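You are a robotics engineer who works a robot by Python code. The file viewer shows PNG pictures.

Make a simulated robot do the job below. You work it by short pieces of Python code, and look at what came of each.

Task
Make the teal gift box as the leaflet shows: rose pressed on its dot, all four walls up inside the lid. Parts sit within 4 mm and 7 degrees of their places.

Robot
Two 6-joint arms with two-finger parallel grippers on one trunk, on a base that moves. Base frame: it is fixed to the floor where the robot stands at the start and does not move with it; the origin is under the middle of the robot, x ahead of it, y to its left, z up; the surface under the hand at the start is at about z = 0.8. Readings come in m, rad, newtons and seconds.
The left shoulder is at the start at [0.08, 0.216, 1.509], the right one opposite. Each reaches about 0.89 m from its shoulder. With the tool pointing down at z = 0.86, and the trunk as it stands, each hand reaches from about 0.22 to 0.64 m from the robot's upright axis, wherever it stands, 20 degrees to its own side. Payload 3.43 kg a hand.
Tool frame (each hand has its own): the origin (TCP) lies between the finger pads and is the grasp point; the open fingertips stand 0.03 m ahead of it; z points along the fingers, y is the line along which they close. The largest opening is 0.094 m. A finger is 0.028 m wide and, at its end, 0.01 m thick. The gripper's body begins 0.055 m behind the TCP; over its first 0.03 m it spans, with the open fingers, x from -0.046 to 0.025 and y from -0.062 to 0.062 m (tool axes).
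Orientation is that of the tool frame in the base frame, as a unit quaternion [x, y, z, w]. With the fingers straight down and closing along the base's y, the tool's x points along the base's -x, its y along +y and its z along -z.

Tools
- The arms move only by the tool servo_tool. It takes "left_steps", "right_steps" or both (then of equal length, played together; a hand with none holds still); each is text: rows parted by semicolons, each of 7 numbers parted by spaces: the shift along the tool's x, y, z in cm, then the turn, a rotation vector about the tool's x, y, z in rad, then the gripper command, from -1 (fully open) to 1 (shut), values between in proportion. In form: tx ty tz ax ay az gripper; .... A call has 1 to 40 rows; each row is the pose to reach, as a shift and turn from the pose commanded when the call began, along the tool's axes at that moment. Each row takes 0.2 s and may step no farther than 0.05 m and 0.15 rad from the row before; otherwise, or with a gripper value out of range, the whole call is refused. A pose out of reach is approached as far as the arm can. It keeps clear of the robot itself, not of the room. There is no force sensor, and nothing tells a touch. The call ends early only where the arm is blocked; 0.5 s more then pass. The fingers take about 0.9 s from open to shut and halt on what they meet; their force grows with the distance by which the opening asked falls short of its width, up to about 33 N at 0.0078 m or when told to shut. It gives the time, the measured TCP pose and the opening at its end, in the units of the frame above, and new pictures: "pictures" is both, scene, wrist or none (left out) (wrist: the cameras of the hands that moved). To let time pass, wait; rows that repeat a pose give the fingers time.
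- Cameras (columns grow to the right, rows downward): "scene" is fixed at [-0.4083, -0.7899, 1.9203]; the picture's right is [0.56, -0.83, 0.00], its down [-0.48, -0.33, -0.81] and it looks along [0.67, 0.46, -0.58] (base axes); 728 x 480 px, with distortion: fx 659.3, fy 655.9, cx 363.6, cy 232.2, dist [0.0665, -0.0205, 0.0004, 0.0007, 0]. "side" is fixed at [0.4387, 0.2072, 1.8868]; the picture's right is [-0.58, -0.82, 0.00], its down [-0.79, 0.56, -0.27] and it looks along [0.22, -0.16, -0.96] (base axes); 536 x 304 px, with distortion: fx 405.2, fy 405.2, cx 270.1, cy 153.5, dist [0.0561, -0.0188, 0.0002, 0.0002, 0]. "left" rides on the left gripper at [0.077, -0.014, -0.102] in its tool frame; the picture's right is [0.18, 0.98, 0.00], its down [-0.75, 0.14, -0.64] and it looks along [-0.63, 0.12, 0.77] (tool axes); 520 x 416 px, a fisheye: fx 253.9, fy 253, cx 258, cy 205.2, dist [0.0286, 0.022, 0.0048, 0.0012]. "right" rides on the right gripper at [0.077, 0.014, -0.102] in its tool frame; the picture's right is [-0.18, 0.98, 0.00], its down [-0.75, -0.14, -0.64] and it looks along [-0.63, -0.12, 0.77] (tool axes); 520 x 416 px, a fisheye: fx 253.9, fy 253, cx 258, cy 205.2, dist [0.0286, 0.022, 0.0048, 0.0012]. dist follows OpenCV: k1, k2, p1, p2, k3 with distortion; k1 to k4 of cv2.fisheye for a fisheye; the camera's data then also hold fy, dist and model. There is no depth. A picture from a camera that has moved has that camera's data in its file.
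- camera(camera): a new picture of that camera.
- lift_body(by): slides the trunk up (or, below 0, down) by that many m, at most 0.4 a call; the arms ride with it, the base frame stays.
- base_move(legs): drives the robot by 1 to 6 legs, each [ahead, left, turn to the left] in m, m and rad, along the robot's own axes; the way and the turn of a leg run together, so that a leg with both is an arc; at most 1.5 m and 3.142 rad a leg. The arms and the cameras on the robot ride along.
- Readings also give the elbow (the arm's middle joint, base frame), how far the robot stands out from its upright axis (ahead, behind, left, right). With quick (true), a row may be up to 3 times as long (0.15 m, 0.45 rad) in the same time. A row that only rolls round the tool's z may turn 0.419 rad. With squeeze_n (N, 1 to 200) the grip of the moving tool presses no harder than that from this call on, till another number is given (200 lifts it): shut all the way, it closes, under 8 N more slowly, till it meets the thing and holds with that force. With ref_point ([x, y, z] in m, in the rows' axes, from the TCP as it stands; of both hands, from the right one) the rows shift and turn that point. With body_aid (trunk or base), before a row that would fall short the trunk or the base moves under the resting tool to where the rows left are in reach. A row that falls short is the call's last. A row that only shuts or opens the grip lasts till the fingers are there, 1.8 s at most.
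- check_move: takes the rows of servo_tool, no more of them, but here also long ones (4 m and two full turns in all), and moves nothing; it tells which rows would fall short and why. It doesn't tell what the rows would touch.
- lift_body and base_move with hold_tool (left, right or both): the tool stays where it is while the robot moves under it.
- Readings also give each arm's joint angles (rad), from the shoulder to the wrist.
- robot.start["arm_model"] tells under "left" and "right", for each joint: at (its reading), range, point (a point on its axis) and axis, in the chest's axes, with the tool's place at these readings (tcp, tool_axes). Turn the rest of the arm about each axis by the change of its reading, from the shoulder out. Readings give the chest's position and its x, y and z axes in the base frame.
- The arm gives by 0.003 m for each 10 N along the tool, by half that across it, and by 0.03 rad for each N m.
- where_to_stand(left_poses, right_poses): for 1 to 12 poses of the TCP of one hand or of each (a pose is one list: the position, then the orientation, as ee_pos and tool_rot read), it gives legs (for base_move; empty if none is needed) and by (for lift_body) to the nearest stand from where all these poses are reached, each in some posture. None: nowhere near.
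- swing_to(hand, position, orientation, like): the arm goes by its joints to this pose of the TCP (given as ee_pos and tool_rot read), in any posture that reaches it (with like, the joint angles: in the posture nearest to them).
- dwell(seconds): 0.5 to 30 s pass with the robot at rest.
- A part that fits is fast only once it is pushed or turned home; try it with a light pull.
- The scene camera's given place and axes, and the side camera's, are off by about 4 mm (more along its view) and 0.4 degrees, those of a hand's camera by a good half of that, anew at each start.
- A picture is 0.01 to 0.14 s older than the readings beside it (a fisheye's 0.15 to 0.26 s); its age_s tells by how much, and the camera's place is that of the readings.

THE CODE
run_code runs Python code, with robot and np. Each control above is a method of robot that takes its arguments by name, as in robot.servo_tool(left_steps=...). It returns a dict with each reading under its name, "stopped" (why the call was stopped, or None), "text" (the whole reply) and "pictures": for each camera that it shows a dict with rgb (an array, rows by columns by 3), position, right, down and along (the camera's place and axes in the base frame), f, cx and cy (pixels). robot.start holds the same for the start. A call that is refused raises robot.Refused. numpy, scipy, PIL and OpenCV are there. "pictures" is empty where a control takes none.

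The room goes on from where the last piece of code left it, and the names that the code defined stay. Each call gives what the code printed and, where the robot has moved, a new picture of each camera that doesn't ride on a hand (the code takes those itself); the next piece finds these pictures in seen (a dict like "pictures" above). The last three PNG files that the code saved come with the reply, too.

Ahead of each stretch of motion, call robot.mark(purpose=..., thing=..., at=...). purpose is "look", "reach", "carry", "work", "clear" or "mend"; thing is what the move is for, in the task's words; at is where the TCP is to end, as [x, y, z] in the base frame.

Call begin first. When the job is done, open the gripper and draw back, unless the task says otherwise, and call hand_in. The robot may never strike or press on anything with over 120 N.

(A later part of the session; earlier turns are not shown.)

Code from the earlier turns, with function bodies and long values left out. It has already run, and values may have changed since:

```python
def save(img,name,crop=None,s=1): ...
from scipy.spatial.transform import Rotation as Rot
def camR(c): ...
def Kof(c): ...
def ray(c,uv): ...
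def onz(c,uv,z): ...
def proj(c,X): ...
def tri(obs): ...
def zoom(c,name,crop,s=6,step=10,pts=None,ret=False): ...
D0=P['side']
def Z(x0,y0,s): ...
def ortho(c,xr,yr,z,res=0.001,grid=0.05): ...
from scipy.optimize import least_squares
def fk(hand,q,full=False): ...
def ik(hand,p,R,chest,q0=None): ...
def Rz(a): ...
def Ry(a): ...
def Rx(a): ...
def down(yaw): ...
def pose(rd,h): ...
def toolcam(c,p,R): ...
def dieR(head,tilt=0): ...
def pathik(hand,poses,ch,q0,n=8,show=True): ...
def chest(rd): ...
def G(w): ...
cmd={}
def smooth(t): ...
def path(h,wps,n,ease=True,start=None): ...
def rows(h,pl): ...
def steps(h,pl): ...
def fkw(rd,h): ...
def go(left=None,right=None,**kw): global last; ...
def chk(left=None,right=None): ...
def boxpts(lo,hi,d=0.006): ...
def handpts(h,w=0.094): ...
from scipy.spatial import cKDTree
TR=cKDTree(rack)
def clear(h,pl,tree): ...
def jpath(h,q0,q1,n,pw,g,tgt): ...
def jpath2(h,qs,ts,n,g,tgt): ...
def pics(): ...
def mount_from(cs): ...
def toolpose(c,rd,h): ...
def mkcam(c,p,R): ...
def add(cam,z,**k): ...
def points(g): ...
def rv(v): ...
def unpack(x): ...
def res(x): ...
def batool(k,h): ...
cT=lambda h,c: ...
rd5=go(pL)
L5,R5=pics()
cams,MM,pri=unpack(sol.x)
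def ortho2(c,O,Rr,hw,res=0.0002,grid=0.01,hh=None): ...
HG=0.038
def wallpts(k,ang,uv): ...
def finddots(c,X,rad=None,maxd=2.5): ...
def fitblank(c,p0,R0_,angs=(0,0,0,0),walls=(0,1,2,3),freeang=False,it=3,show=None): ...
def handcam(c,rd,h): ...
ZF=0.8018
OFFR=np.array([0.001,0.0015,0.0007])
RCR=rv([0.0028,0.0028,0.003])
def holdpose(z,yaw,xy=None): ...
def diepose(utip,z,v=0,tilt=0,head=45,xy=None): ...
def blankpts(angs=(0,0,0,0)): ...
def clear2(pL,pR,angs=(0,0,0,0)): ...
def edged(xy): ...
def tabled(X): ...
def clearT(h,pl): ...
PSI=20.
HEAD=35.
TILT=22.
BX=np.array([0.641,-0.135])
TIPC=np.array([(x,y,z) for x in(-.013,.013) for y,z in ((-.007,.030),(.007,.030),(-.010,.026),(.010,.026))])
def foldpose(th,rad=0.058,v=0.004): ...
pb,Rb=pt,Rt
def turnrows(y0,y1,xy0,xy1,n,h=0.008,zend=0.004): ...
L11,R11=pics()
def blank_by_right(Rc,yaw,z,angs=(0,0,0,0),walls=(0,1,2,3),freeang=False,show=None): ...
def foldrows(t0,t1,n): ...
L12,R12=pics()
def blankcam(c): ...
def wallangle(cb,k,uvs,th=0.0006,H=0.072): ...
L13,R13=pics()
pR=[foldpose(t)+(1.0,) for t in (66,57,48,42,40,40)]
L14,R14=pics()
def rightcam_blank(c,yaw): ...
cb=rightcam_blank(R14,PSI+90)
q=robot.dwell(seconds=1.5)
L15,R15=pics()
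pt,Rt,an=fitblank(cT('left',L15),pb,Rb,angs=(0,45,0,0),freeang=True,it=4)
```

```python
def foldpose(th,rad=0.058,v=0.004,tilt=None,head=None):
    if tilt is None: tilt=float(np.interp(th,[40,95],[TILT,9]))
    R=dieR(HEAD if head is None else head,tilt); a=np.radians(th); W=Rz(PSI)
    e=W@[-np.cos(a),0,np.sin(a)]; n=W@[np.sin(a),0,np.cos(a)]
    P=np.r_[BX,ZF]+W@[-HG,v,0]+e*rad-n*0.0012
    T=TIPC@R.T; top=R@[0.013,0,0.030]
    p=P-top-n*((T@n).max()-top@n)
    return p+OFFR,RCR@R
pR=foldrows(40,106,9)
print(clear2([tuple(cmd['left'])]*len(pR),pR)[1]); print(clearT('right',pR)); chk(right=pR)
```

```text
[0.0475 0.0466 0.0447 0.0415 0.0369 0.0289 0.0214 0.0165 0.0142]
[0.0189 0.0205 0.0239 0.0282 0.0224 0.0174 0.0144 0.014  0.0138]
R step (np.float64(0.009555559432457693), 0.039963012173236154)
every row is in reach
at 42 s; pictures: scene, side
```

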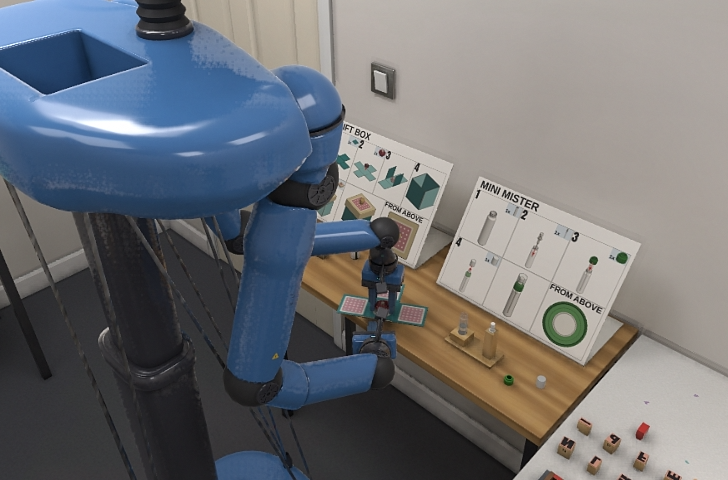

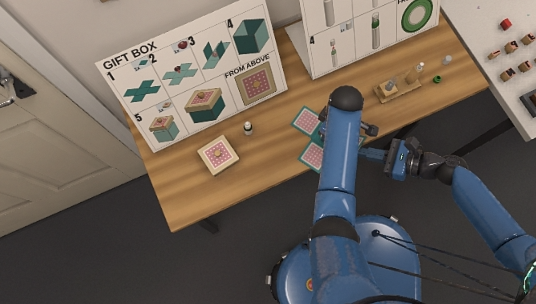

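```python
pR=foldrows(40,105,9)
robot.mark(purpose='work',thing='crease the first wall past upright',at=list(pR[-1][0]))
rd16=go(right=pR)
q=robot.dwell(seconds=3)
L16,R16=pics()
save(L16['rgb'],'l.png',s=2); save(R16['rgb'],'r.png',s=2)
```

```text
t 44.5 stopped None
right cmd [ 0.5878 -0.1577  0.8519] read [ 0.5864 -0.1587  0.8514] rot err [-0.0052  0.0027 -0.0001] w 0.0
at 48 s; pictures: scene, side, l.png, r.png
```

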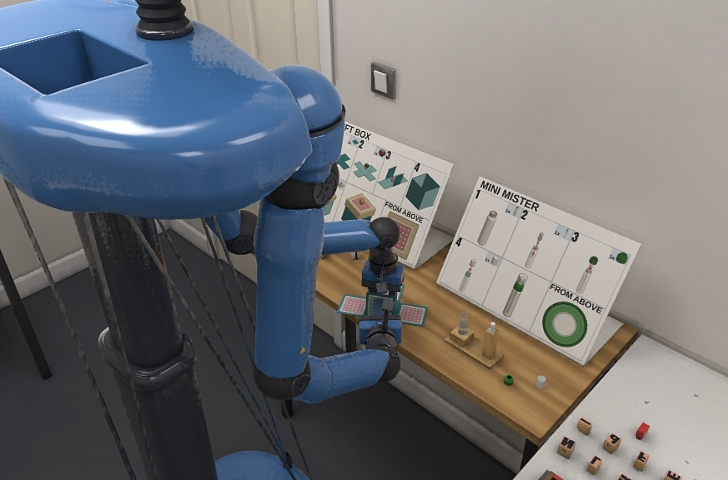

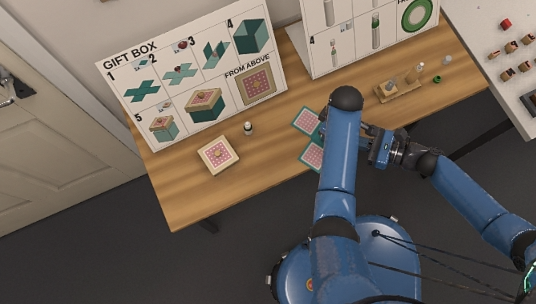

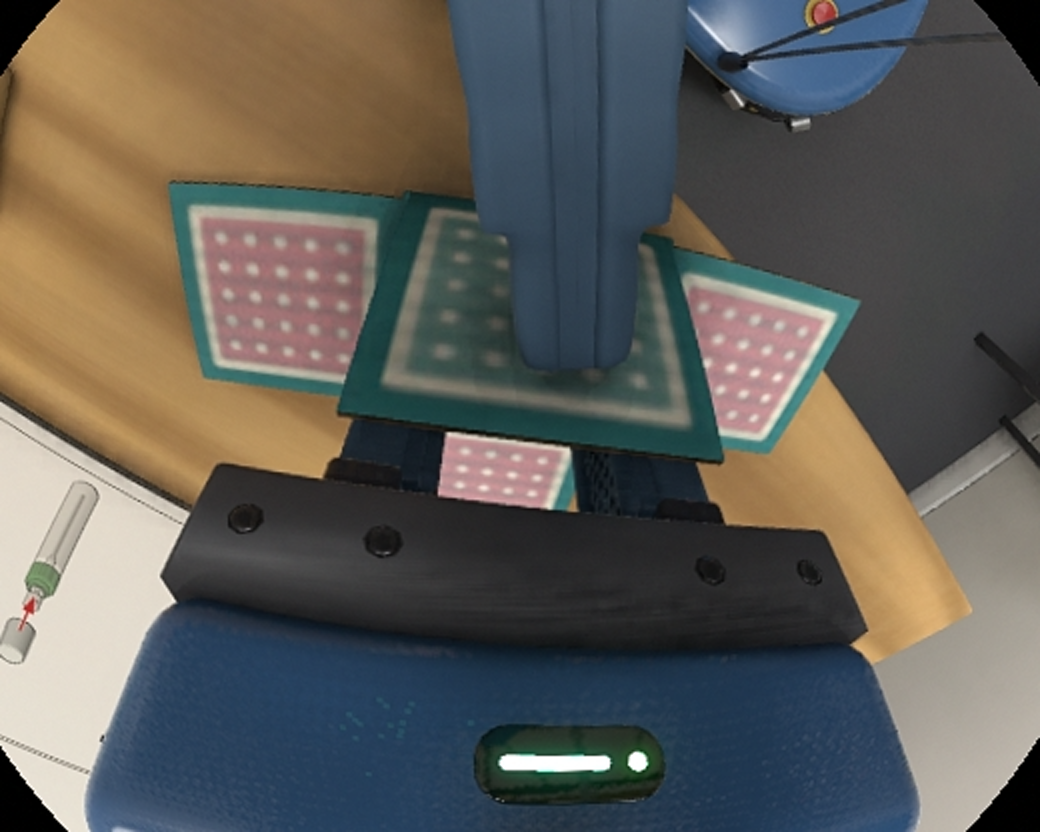

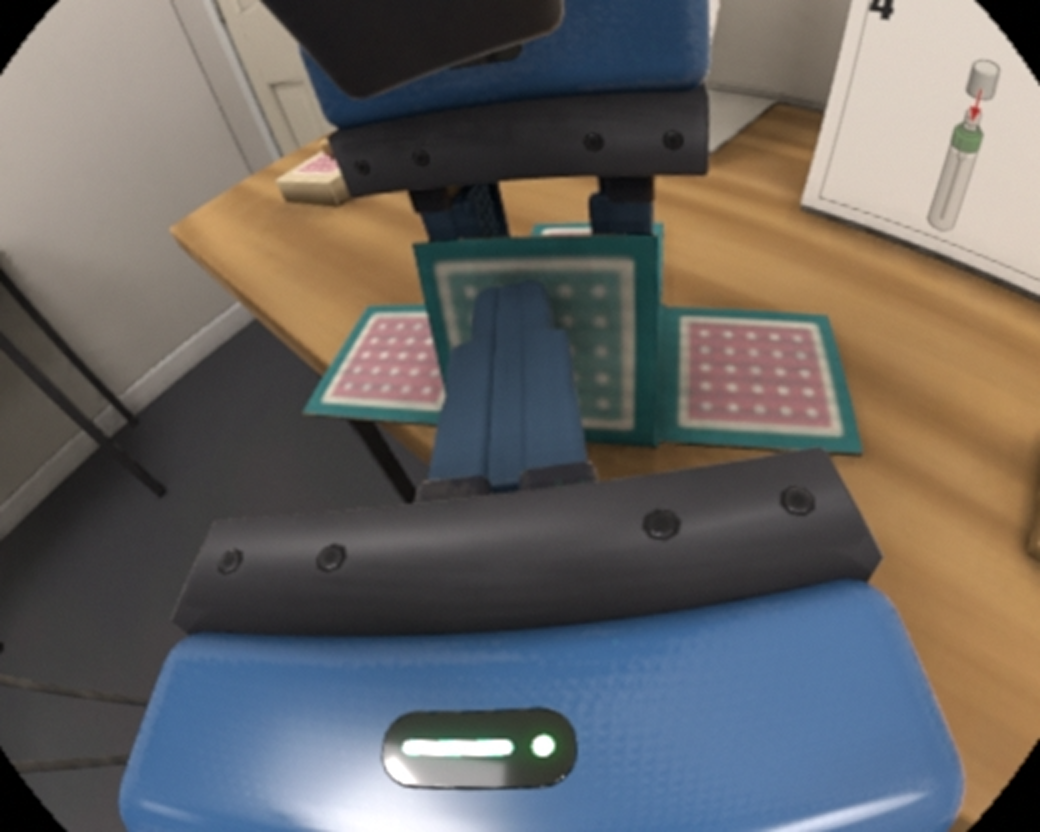

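```python
print(wallangle(blankcam(L16),1,[(1,(168.8,206.8)),(-1,(361.2,230.8))]))
pR=foldrows(105,36,9); pR+=[pR[-1]]
robot.mark(purpose='clear',thing='first wall',at=list(pR[-1][0]))
rd17=go(right=pR)
L17,R17=pics()
save(L17['rgb'],'l.png',s=2); save(R17['rgb'],'r.png',s=2)
```

```text
(np.float64(105.2), array([-1.9, -0.2, -0.2,  0.6]))
t 49.6 stopped None
right cmd [ 0.5328 -0.178   0.8339] read [ 0.5327 -0.1783  0.8342] rot err [ 0.0021 -0.0015  0.    ] w 0.0
at 50 s; pictures: scene, side, l.png, r.png
```

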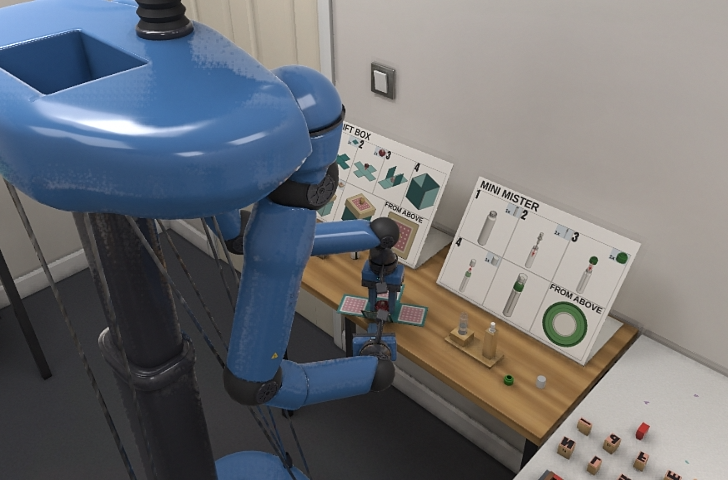

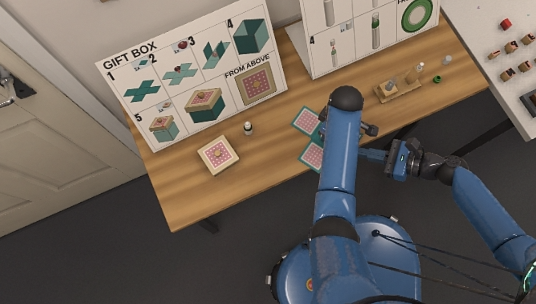

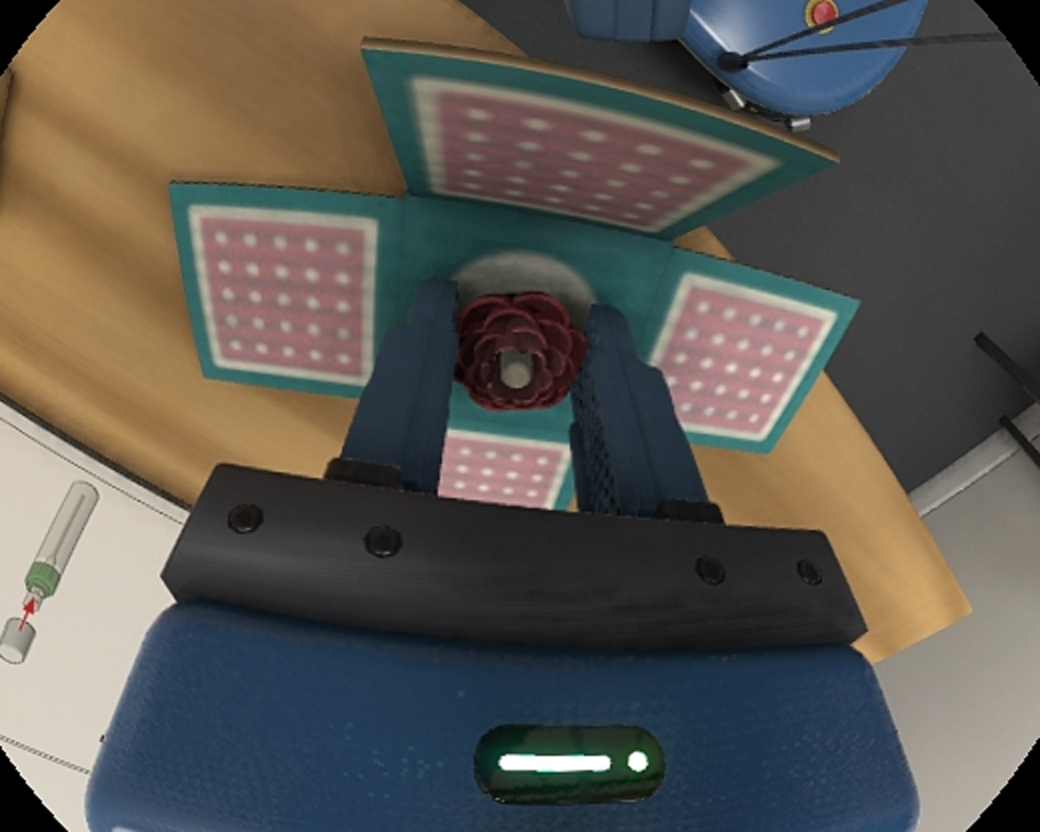

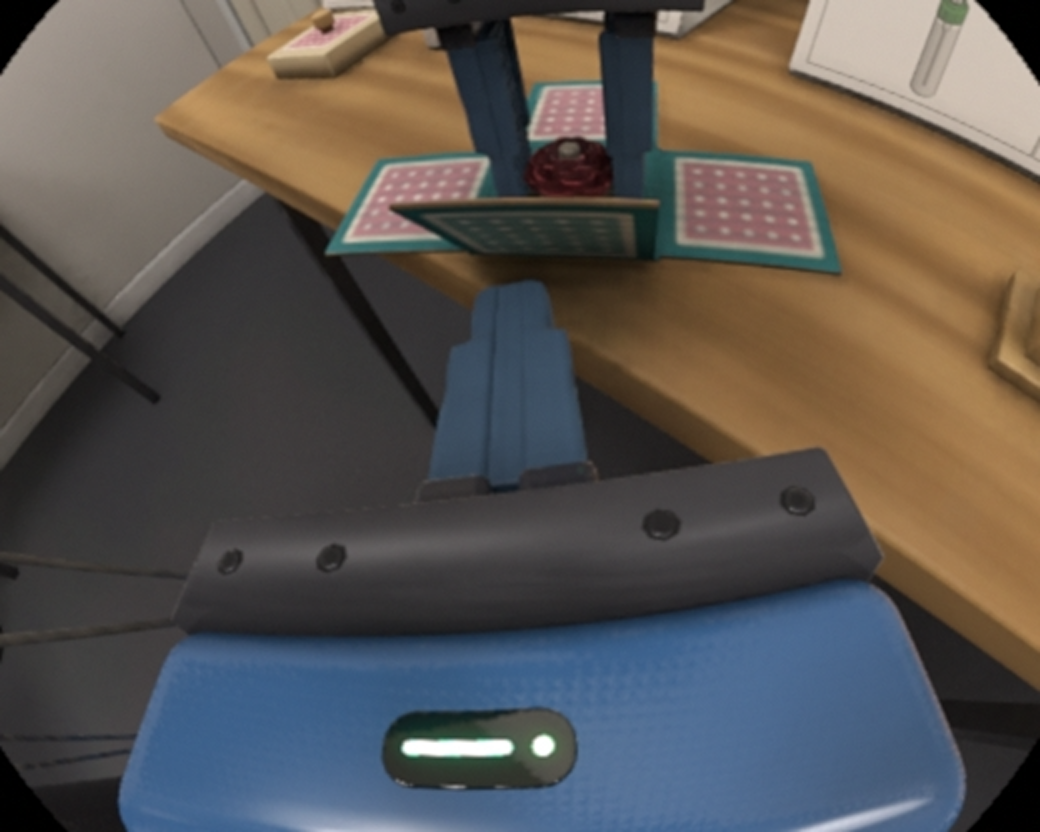

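```python
print(wallangle(blankcam(L17),1,[(1,(181.0,20.5)),(-1,(419.3,79.0))]))
pt,Rt,an=fitblank(cT('left',L17),pb,Rb,angs=(0,58,0,0),freeang=True,it=4); print(pt)
```

```text
(np.float64(57.1), array([-2.3, -0. ,  0.1, -0.6]))
dots 86 median err 0.24 angles [ 0.5 57.8 -0.1 -0.4]
[-0.0012  0.0016  0.0338]
at 50 s; pictures: none, as the robot has not moved
```

```python
def foldpose(th,rad=None,v=0.004,tilt=None,head=None):
    if tilt is None: tilt=float(np.interp(th,[40,95],[TILT,9]))
    if head is None: head=float(np.interp(th,[60,115],[HEAD,45]))
    if rad is None: rad=float(np.interp(th,[90,125],[0.058,0.063]))
    R=dieR(head,tilt); a=np.radians(th); W=Rz(PSI)
    e=W@[-np.cos(a),0,np.sin(a)]; n=W@[np.sin(a),0,np.cos(a)]
    P=np.r_[BX,ZF]+W@[-HG,v,0]+e*rad-n*0.0012
    T=TIPC@R.T; top=R@[0.013,0,0.030]
    p=P-top-n*((T@n).max()-top@n)
    return p+OFFR,RCR@R
def clearH(pL,pR):
    return np.array([cKDTree(handpts('right',0.047*(1-g2))@R2.T+p2).query(handpts('left',0.047*(1-g))@R.T+p)[0].min() for (p,R,g),(p2,R2,g2) in zip(pL,pR)])
yaw=PSI+90
DOWN=0.0038+0.002     # fingertips down onto the flat walls, with a light press
arc=[foldpose(t)+(1.0,) for t in (60,80,100,110,120,130,140,144)]
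hl=holdpose(ZF-DOWN,yaw)+(-1.0,)
print(clearH([hl]*8,arc)); print(clearT('right',arc)); print(clear('right',arc,TR)); print(robot.check_move(right_steps=rows('right',arc))['text'])
zoom(R11,'a.png',(225,0,330,60),12,step=5)
```

```text
[0.0452 0.0323 0.0222 0.0167 0.0105 0.0044 0.0009 0.0009]
[0.0245 0.0189 0.0156 0.0166 0.0169 0.0156 0.0124 0.0108]
[0.0927 0.0777 0.0644 0.0589 0.0545 0.0513 0.0475 0.0458]
every row is in reach
at 50 s; pictures: scene, side, a.png
```

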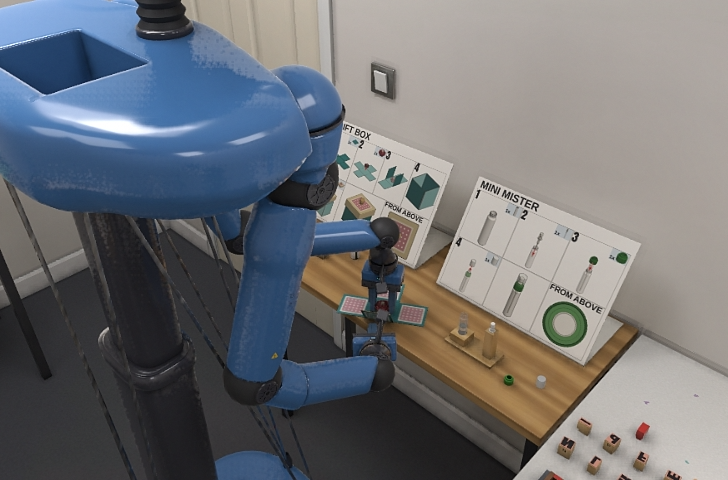

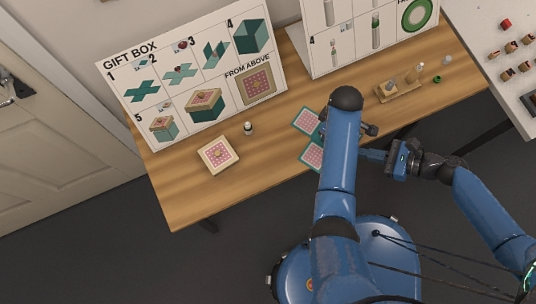

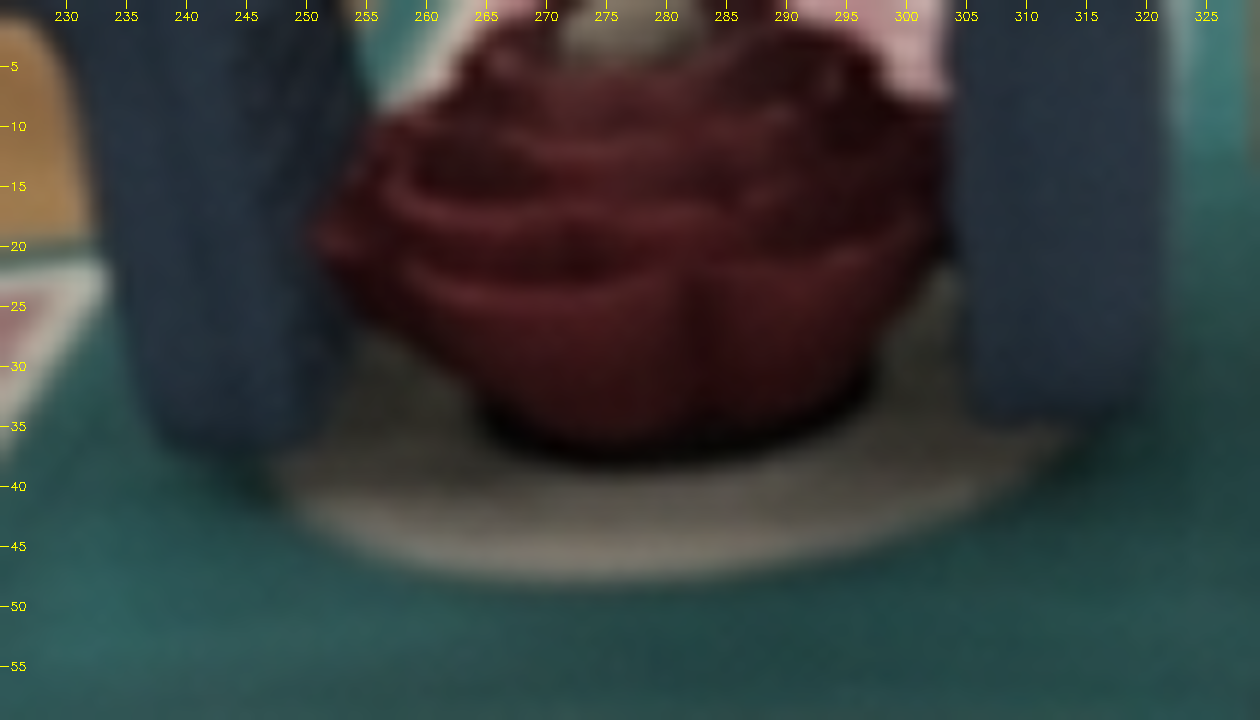

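```python
def housing(h,lo=(-.014,-.014,-.026),hi=(.014,.014,0.0),d=0.004):
    return boxpts(lo,hi,d)@MM[h][1].T+MM[h][0]
def corners(h,lo=(-.014,-.014,-.026),hi=(.014,.014,0.0)):
    return np.array([(x,y,z) for x in (lo[0],hi[0]) for y in (lo[1],hi[1]) for z in (lo[2],hi[2])])@MM[h][1].T+MM[h][0]
p,R=toolpose(L5,rd5,'left'); cR5=handcam(R5,rd5,'right')
B=np.array([(x,y,z) for x in(-.025,.025) for y in (-.055,.055) for z in (-.057,-.075,-.105)]+[(-.046,y,z) for y in (-.02,.02) for z in (-.07,-.105)])
zoom(R5,'a.png',(150,0,320,110),7,pts=proj(cR5,np.vstack([corners('left'),B])@R.T+p))
p,R=toolpose(L17,rd17,'left'); p2,R2_=toolpose(R17,rd17,'right')
zoom(seen['side'],'b.png',(345,110,425,185),13,step=5,pts=proj(cams['D'],np.vstack([corners('left')@R.T+p,corners('right')@R2_.T+p2])))
p,R=toolpose(L16,rd16,'left')
zoom(R16,'c.png',(100,0,380,130),4,pts=np.clip(proj(handcam(R16,rd16,'right'),np.vstack([corners('left'),B])@R.T+p),-500,900))
```

```text
at 50 s; pictures: a.png, b.png, c.png
```

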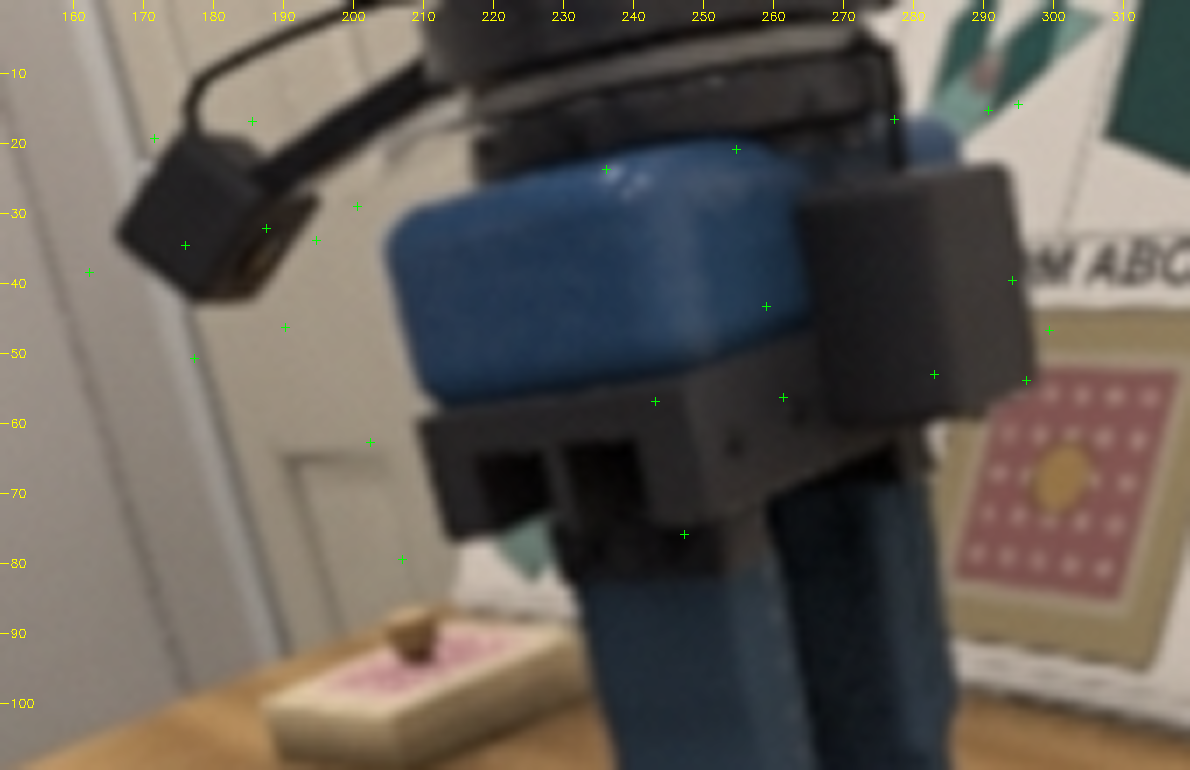

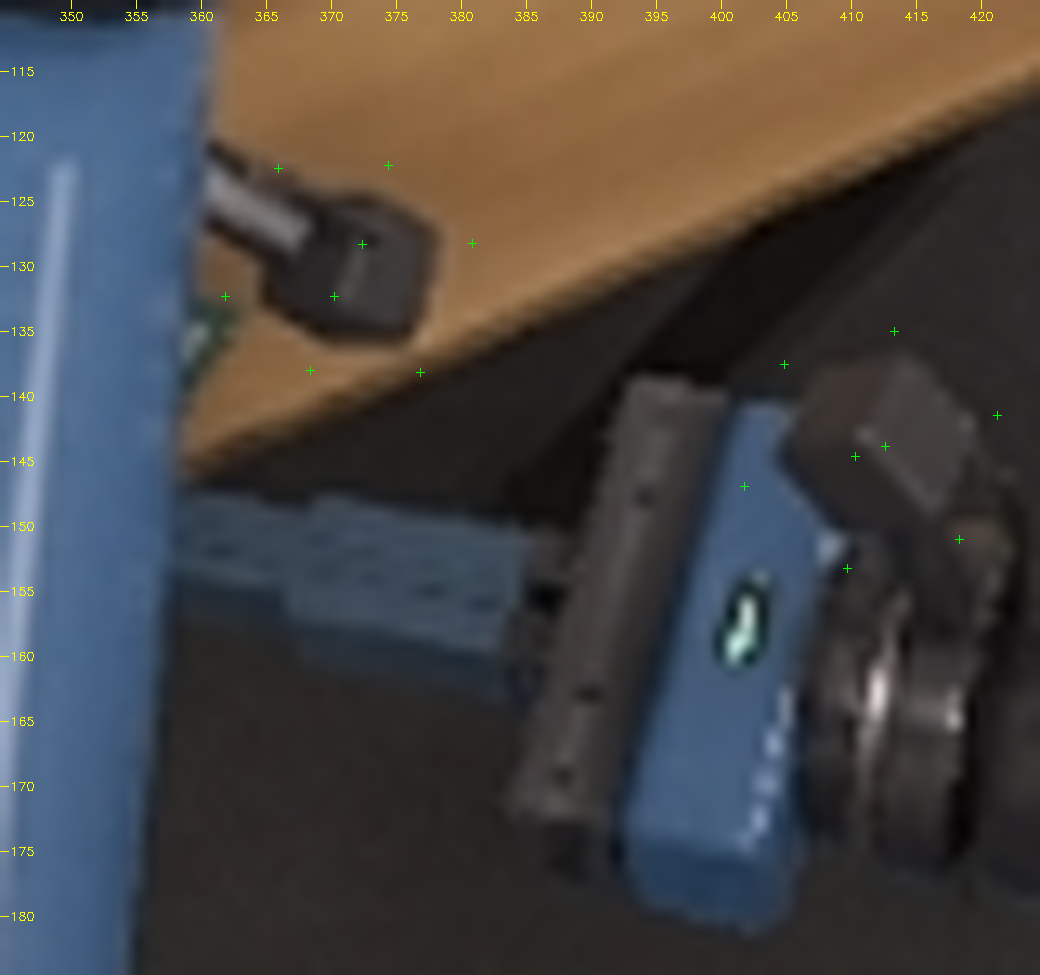

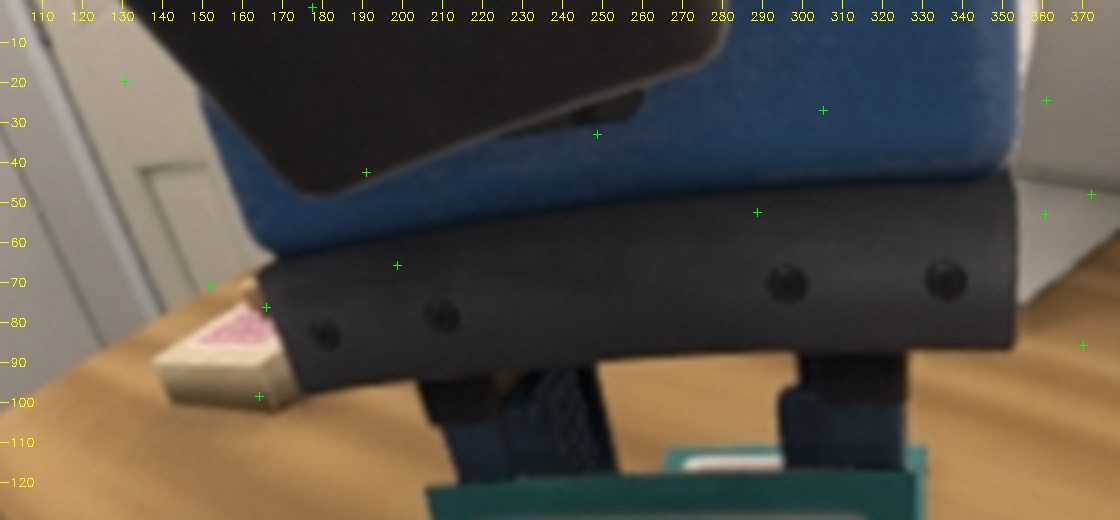

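```python
_hc={}
def handpts(h,w=0.094):
    if h not in _hc:
        c0=MM[h][0]-0.012*MM[h][1][:,2]; br=np.array([c0*(1-t)+np.array([0.028,0,-0.137])*t for t in np.linspace(0,1,14)])
        br=(br[:,None]+np.array([(a,b,c) for a in(-.005,.005) for b in (-.006,.006) for c in (-.005,.005)])).reshape(-1,3)
        cyl=np.array([(r*np.cos(a),r*np.sin(a),z) for z,r in [(z,.037) for z in np.arange(-.16,-.105,.006)]+[(z,.046) for z in np.arange(-.25,-.16,.008)] for a in np.linspace(0,2*np.pi,36,endpoint=False)])
        _hc[h]=np.vstack([boxpts((-.025,-.052,-.076),(.025,.052,-.055),.004),boxpts((-.027,-.054,-.108),(.027,.054,-.076),.004),boxpts((-.046,-.022,-.108),(-.02,.022,-.064),.004),housing(h,(-.012,-.012,-.025),(.012,.012,0.0),0.003),br,cyl])
    a=[boxpts((-.014,w/2,0.003),(.014,w/2+.010,.03),.004),boxpts((-.014,w/2,-.047),(.014,w/2+.015,.003),.004),boxpts((-.0155,w/2,-.066),(.0155,w/2+.0155,-.046),.004)]
    return np.vstack(a+[x*[1,-1,1] for x in a]+[_hc[h]])
print(clearH([hl]*8,arc)); print(clearT('right',arc))
for hd_,tl in ((45,9),(45,4),(50,6),(50,9)):
    a=[foldpose(t,head=hd_,tilt=tl)+(1.0,) for t in (120,130,140,144)]
    print(hd_,tl,clearH([hl]*4,a),clearT('right',a),clear('right',a,TR))
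```

```text
[0.0508 0.0323 0.022  0.0199 0.0183 0.0178 0.0165 0.0155]
[0.0245 0.0316 0.0225 0.0191 0.0185 0.0172 0.014  0.0123]
45 9 [0.0183 0.0178 0.0165 0.0155] [0.0185 0.0172 0.014  0.0123] [0.0699 0.067  0.0631 0.0614]
45 4 [0.019  0.0194 0.0189 0.0179] [0.0107 0.0095 0.0064 0.0047] [0.0658 0.0624 0.0583 0.0567]
50 6 [0.0184 0.0183 0.0204 0.0216] [0.0141 0.0128 0.0097 0.008 ] [0.0579 0.0543 0.0506 0.0493]
50 9 [0.0176 0.0173 0.0188 0.0199] [0.0188 0.0175 0.0143 0.0126] [0.0613 0.0581 0.0543 0.0528]
at 50 s; pictures: none, as the robot has not moved
```

```python
def foldpose(th,rad=None,v=0.004,tilt=None,head=None):
    if tilt is None: tilt=float(np.interp(th,[40,95],[TILT,9]))
    if head is None: head=float(np.interp(th,[60,120],[HEAD,48]))
    if rad is None: rad=float(np.interp(th,[90,125],[0.058,0.063]))
    R=dieR(head,tilt); a=np.radians(th); W=Rz(PSI)
    e=W@[-np.cos(a),0,np.sin(a)]; n=W@[np.sin(a),0,np.cos(a)]
    P=np.r_[BX,ZF]+W@[-HG,v,0]+e*rad-n*0.0012
    T=TIPC@R.T; top=R@[0.013,0,0.030]
    p=P-top-n*((T@n).max()-top@n)
    return p+OFFR,RCR@R
pL=[holdpose(ZF-z,yaw)+(-1.0,) for z in (0.001,0.0005,0.0005,0.001,0.002,0.004,DOWN)]
pR=[foldpose(t)+(1.0,) for t in (36,37,39,42,46,51,57)]+[foldpose(t)+(1.0,) for t in (65,74,83,92,101,109,116,121,124,125,125)]
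pL+=[pL[-1]]*(len(pR)-len(pL))
print(clearH(pL,pR).min()); chk(pL,pR)
robot.mark(purpose='work',thing='crease the first wall so that it stands',at=list(pR[-1][0]))
rd18=go(pL,pR)
L18,R18=pics()
save(L18['rgb'],'l.png',s=2); save(R18['rgb'],'r.png',s=2)
```

```text
0.017026692368149864
L step (np.float64(0.0020000000000000018), 0.0)
R step (np.float64(0.009520774116879127), 0.05036523216730962)
every row is in reach
t 53.3 stopped None
left cmd [ 0.6404 -0.1367  0.83  ] read [ 0.6406 -0.1369  0.8318] rot err [-0.0025 -0.0049 -0.0001] w 0.0933
right cmd [ 0.6056 -0.1583  0.855 ] read [ 0.6037 -0.1591  0.8539] rot err [-0.0027 -0.0016  0.0027] w 0.0
at 53 s; pictures: scene, side, l.png, r.png
```

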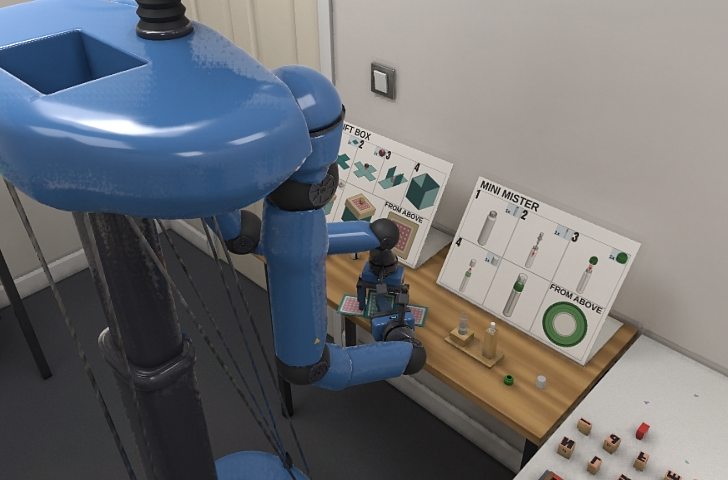

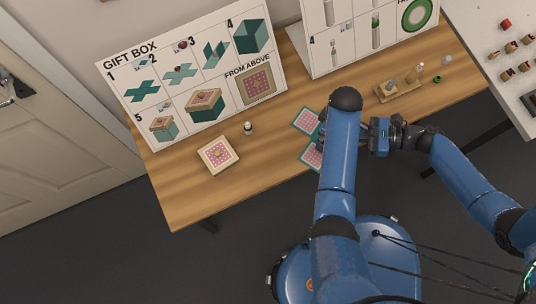

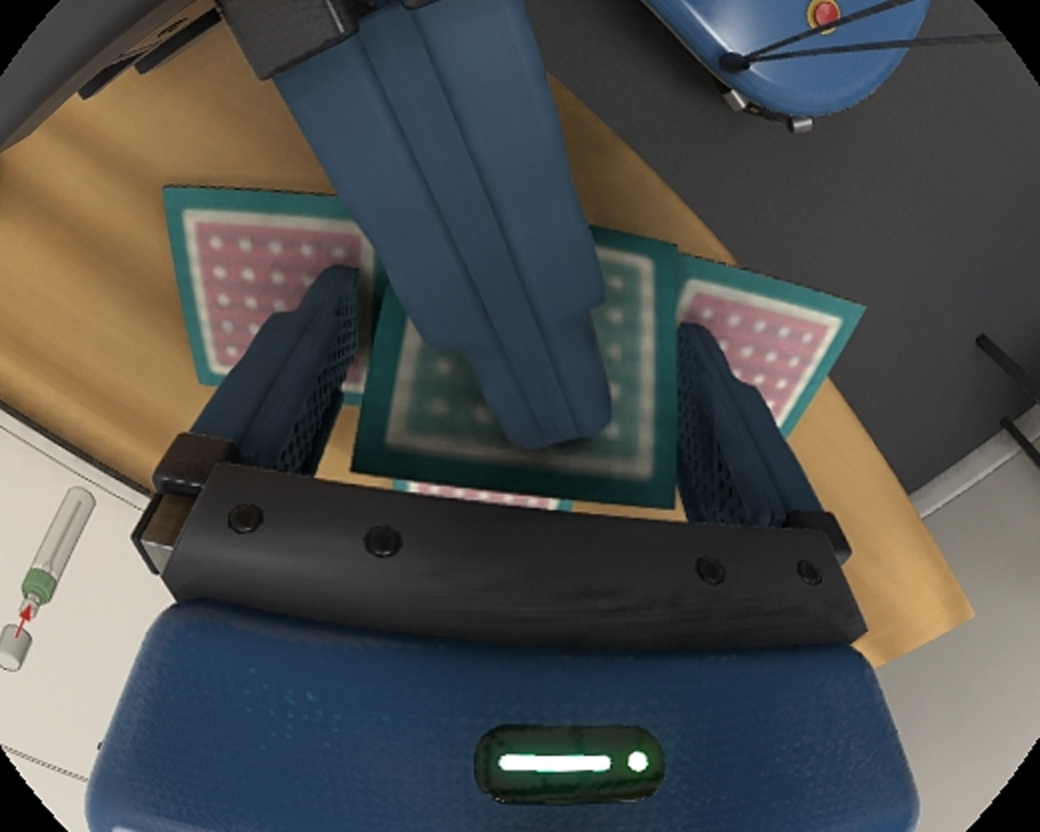

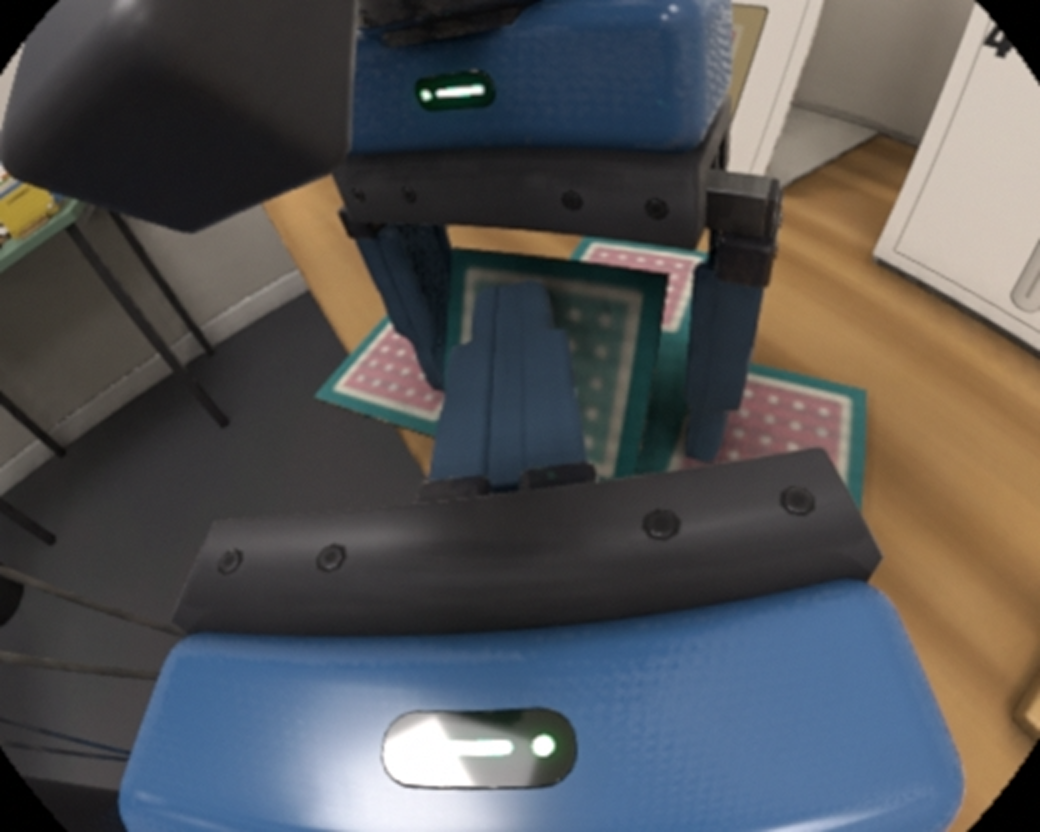

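```python
from scipy.ndimage import map_coordinates
def relcam(c,h,p_,R_): return mkcam(c,R_.T@(MM[h][0]-p_),R_.T@MM[h][1])
def wallX(k,ang,uv,th):
    a=np.radians(ang); return wallpts(k,ang,uv)+Rz(90*k)@[np.sin(a)*th,0,-np.cos(a)*th]
def edgefit(cb,k,a0,segs,th=0.0012,rng=2.5,show=None):
    """segs: list of ((r0,s0),(r1,s1)) edge lines on the wall; fits the angle to the picture's edges"""
    img=cb['rgb'].astype(np.float32); a=a0
    UV=np.vstack([np.linspace(s[0],s[1],12) for s in segs]); DV=np.vstack([np.tile(np.subtract(s[1],s[0])*0.01,(12,1)) for s in segs])
    for it in range(4):
        P_=proj(cb,wallX(k,a,UV,th)); T=proj(cb,wallX(k,a,UV+DV,th))-P_; T/=np.linalg.norm(T,axis=1,keepdims=True); Nn=T[:,::-1]*[1,-1]
        ts=np.arange(-rng-1,rng+1.01,0.25); Q=P_[:,None]+Nn[:,None]*ts[None,:,None]
        S=sum(np.stack([map_coordinates(img[...,ch_],[(Q+T[:,None]*o)[...,1],(Q+T[:,None]*o)[...,0]],order=3) for ch_ in range(3)],-1) for o in (-1,0,1))
        g=np.linalg.norm(S[:,6:]-S[:,:-6],axis=2); tm=ts[3:-3]
        w=np.clip(g-0.7*g.max(1,keepdims=True),0,None); off=(w*tm).sum(1)/w.sum(1); E=P_+Nn*off[:,None]
        s=least_squares(lambda x: ((proj(cb,wallX(k,x[0],UV,th))-E)*Nn).sum(1)/0.5,[a],loss='cauchy'); a=s.x[0]
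    if show: zoom(cb,show[0],show[1],show[2],pts=proj(cb,wallX(k,a,UV,th)))
    return round(a,2),np.round(s.fun.reshape(-1,12).mean(1)*0.5,2)
pt,Rt,an=fitblank(cT('left',L18),pb-[0,0,0.0038],Rb,walls=(0,2),it=4); print(pt,np.degrees(Rot.from_matrix(Rb.T@Rt).as_rotvec()))
pbo,Rbo=pb+[0,0,pt[2]-pb[2]],Rb
SEG=[((0.05,0.0362),(0.069,0.0362)),((0.05,-0.0362),(0.069,-0.0362))]
print(edgefit(relcam(L18,'left',pbo,Rbo),1,125,SEG,show=('a.png',(160,170,360,270),6)))
print(edgefit(relcam(L16,'left',pb,Rb),1,105,SEG),edgefit(relcam(L12,'left',pb,Rb),1,93,SEG))
def rightdev(Rc,a0=None):
    p,R=cmd['right'][0]-OFFR,RCR.T@cmd['right'][1]
    return mkcam(Rc,p+R@MM['right'][0],R@MM['right'][1])
zoom(R18,'b.png',(280,100,450,260),6)
```

```text
dots 28 median err 0.25 angles [0. 0. 0. 0.]
[-0.0012  0.0015  0.0299] [-0.1622 -0.3403  0.1255]
(np.float64(124.33), array([-0.84, -0.42]))
(np.float64(105.16), array([-0.7 , -0.14])) (np.float64(92.84), array([-0.9 , -0.16]))
at 53 s; pictures: a.png, b.png
```

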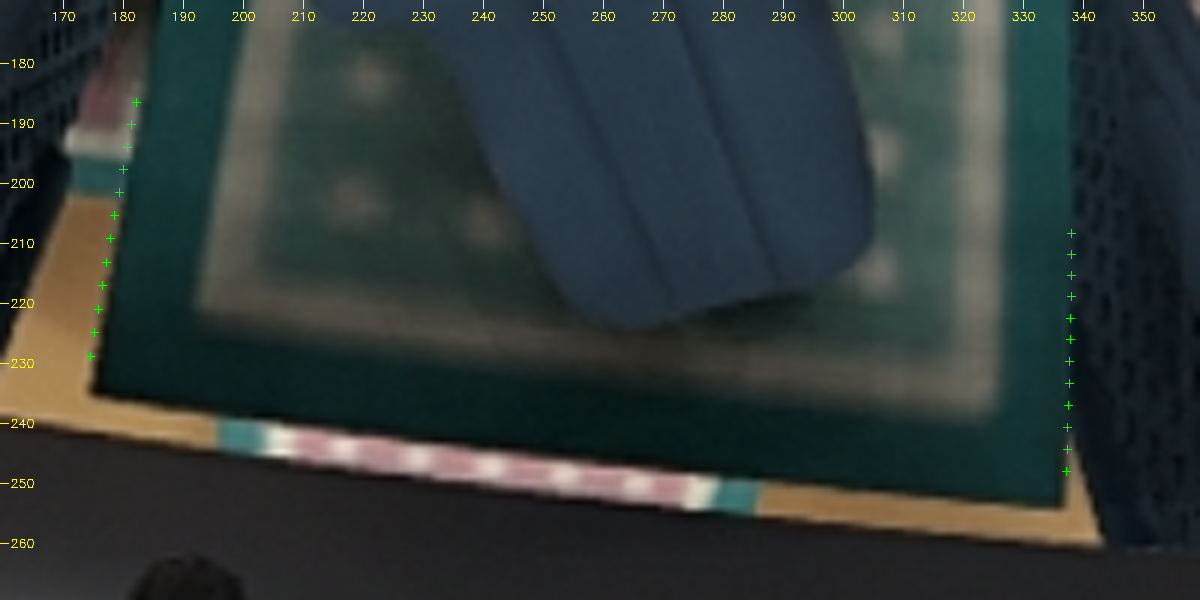

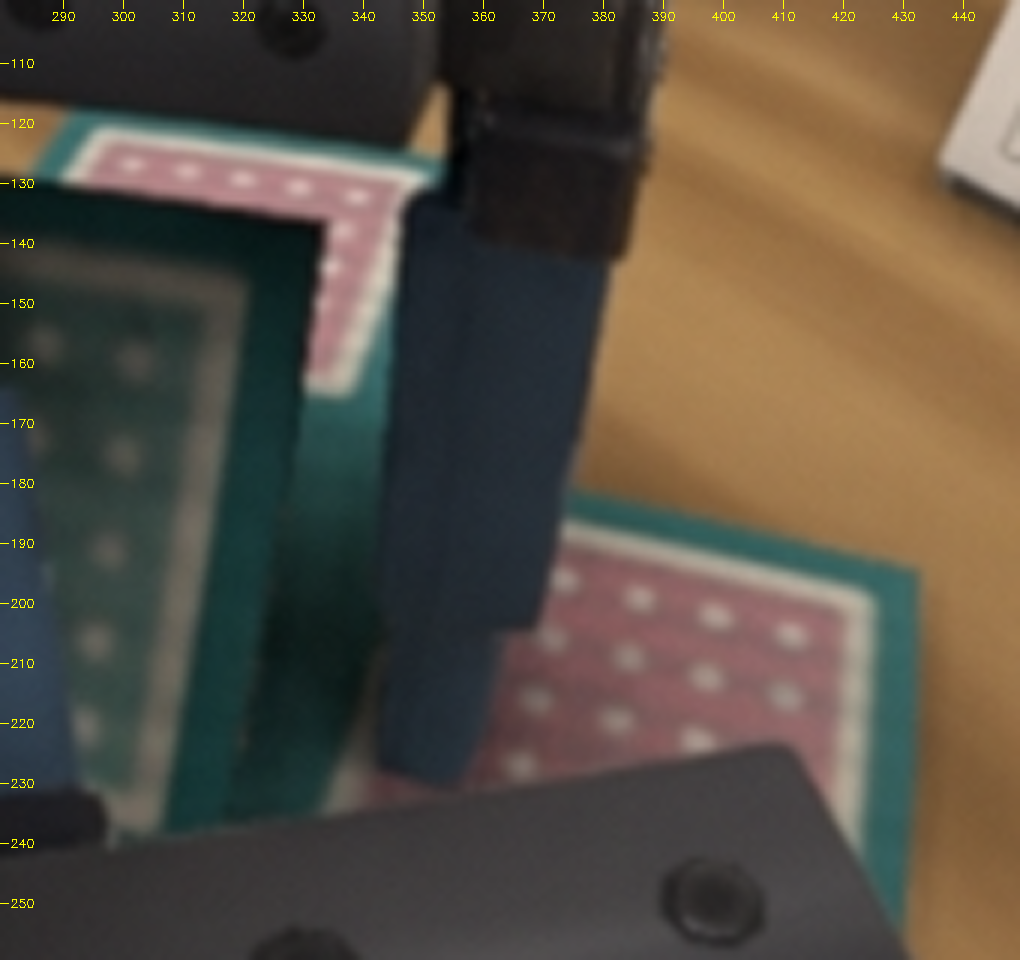

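```python
prev=124.33; hist=[(125,prev)]
for t in (127,129,131,133,135,137,139,141):
    rd=robot.servo_tool(right_steps=rows('right',[foldpose(t)+(1.0,)]*2)); last=rd
    cmd['right']=list(foldpose(t))+[1.0]
    Lx=robot.camera(camera='left')['pictures']['left']
    a,e=edgefit(relcam(Lx,'left',pbo,Rbo),1,prev+1.5,SEG); print(t,a,e,rd['stopped'],rd['right_ee_pos']-cmd['right'][0],rd['right_tool_rot']); hist.append((t,a))
    if a-prev<1.3 or rd['stopped']: break
    prev=a
L19,R19=pics()
save(L19['rgb'],'l.png',s=2); save(R19['rgb'],'r.png',s=2)
```

```text
127 124.67 [-1.1  -0.43] None [-0.0017 -0.0021 -0.0009] [0.694, 0.311, 0.593, -0.265]
at 54 s; pictures: scene, side, l.png, r.png
```

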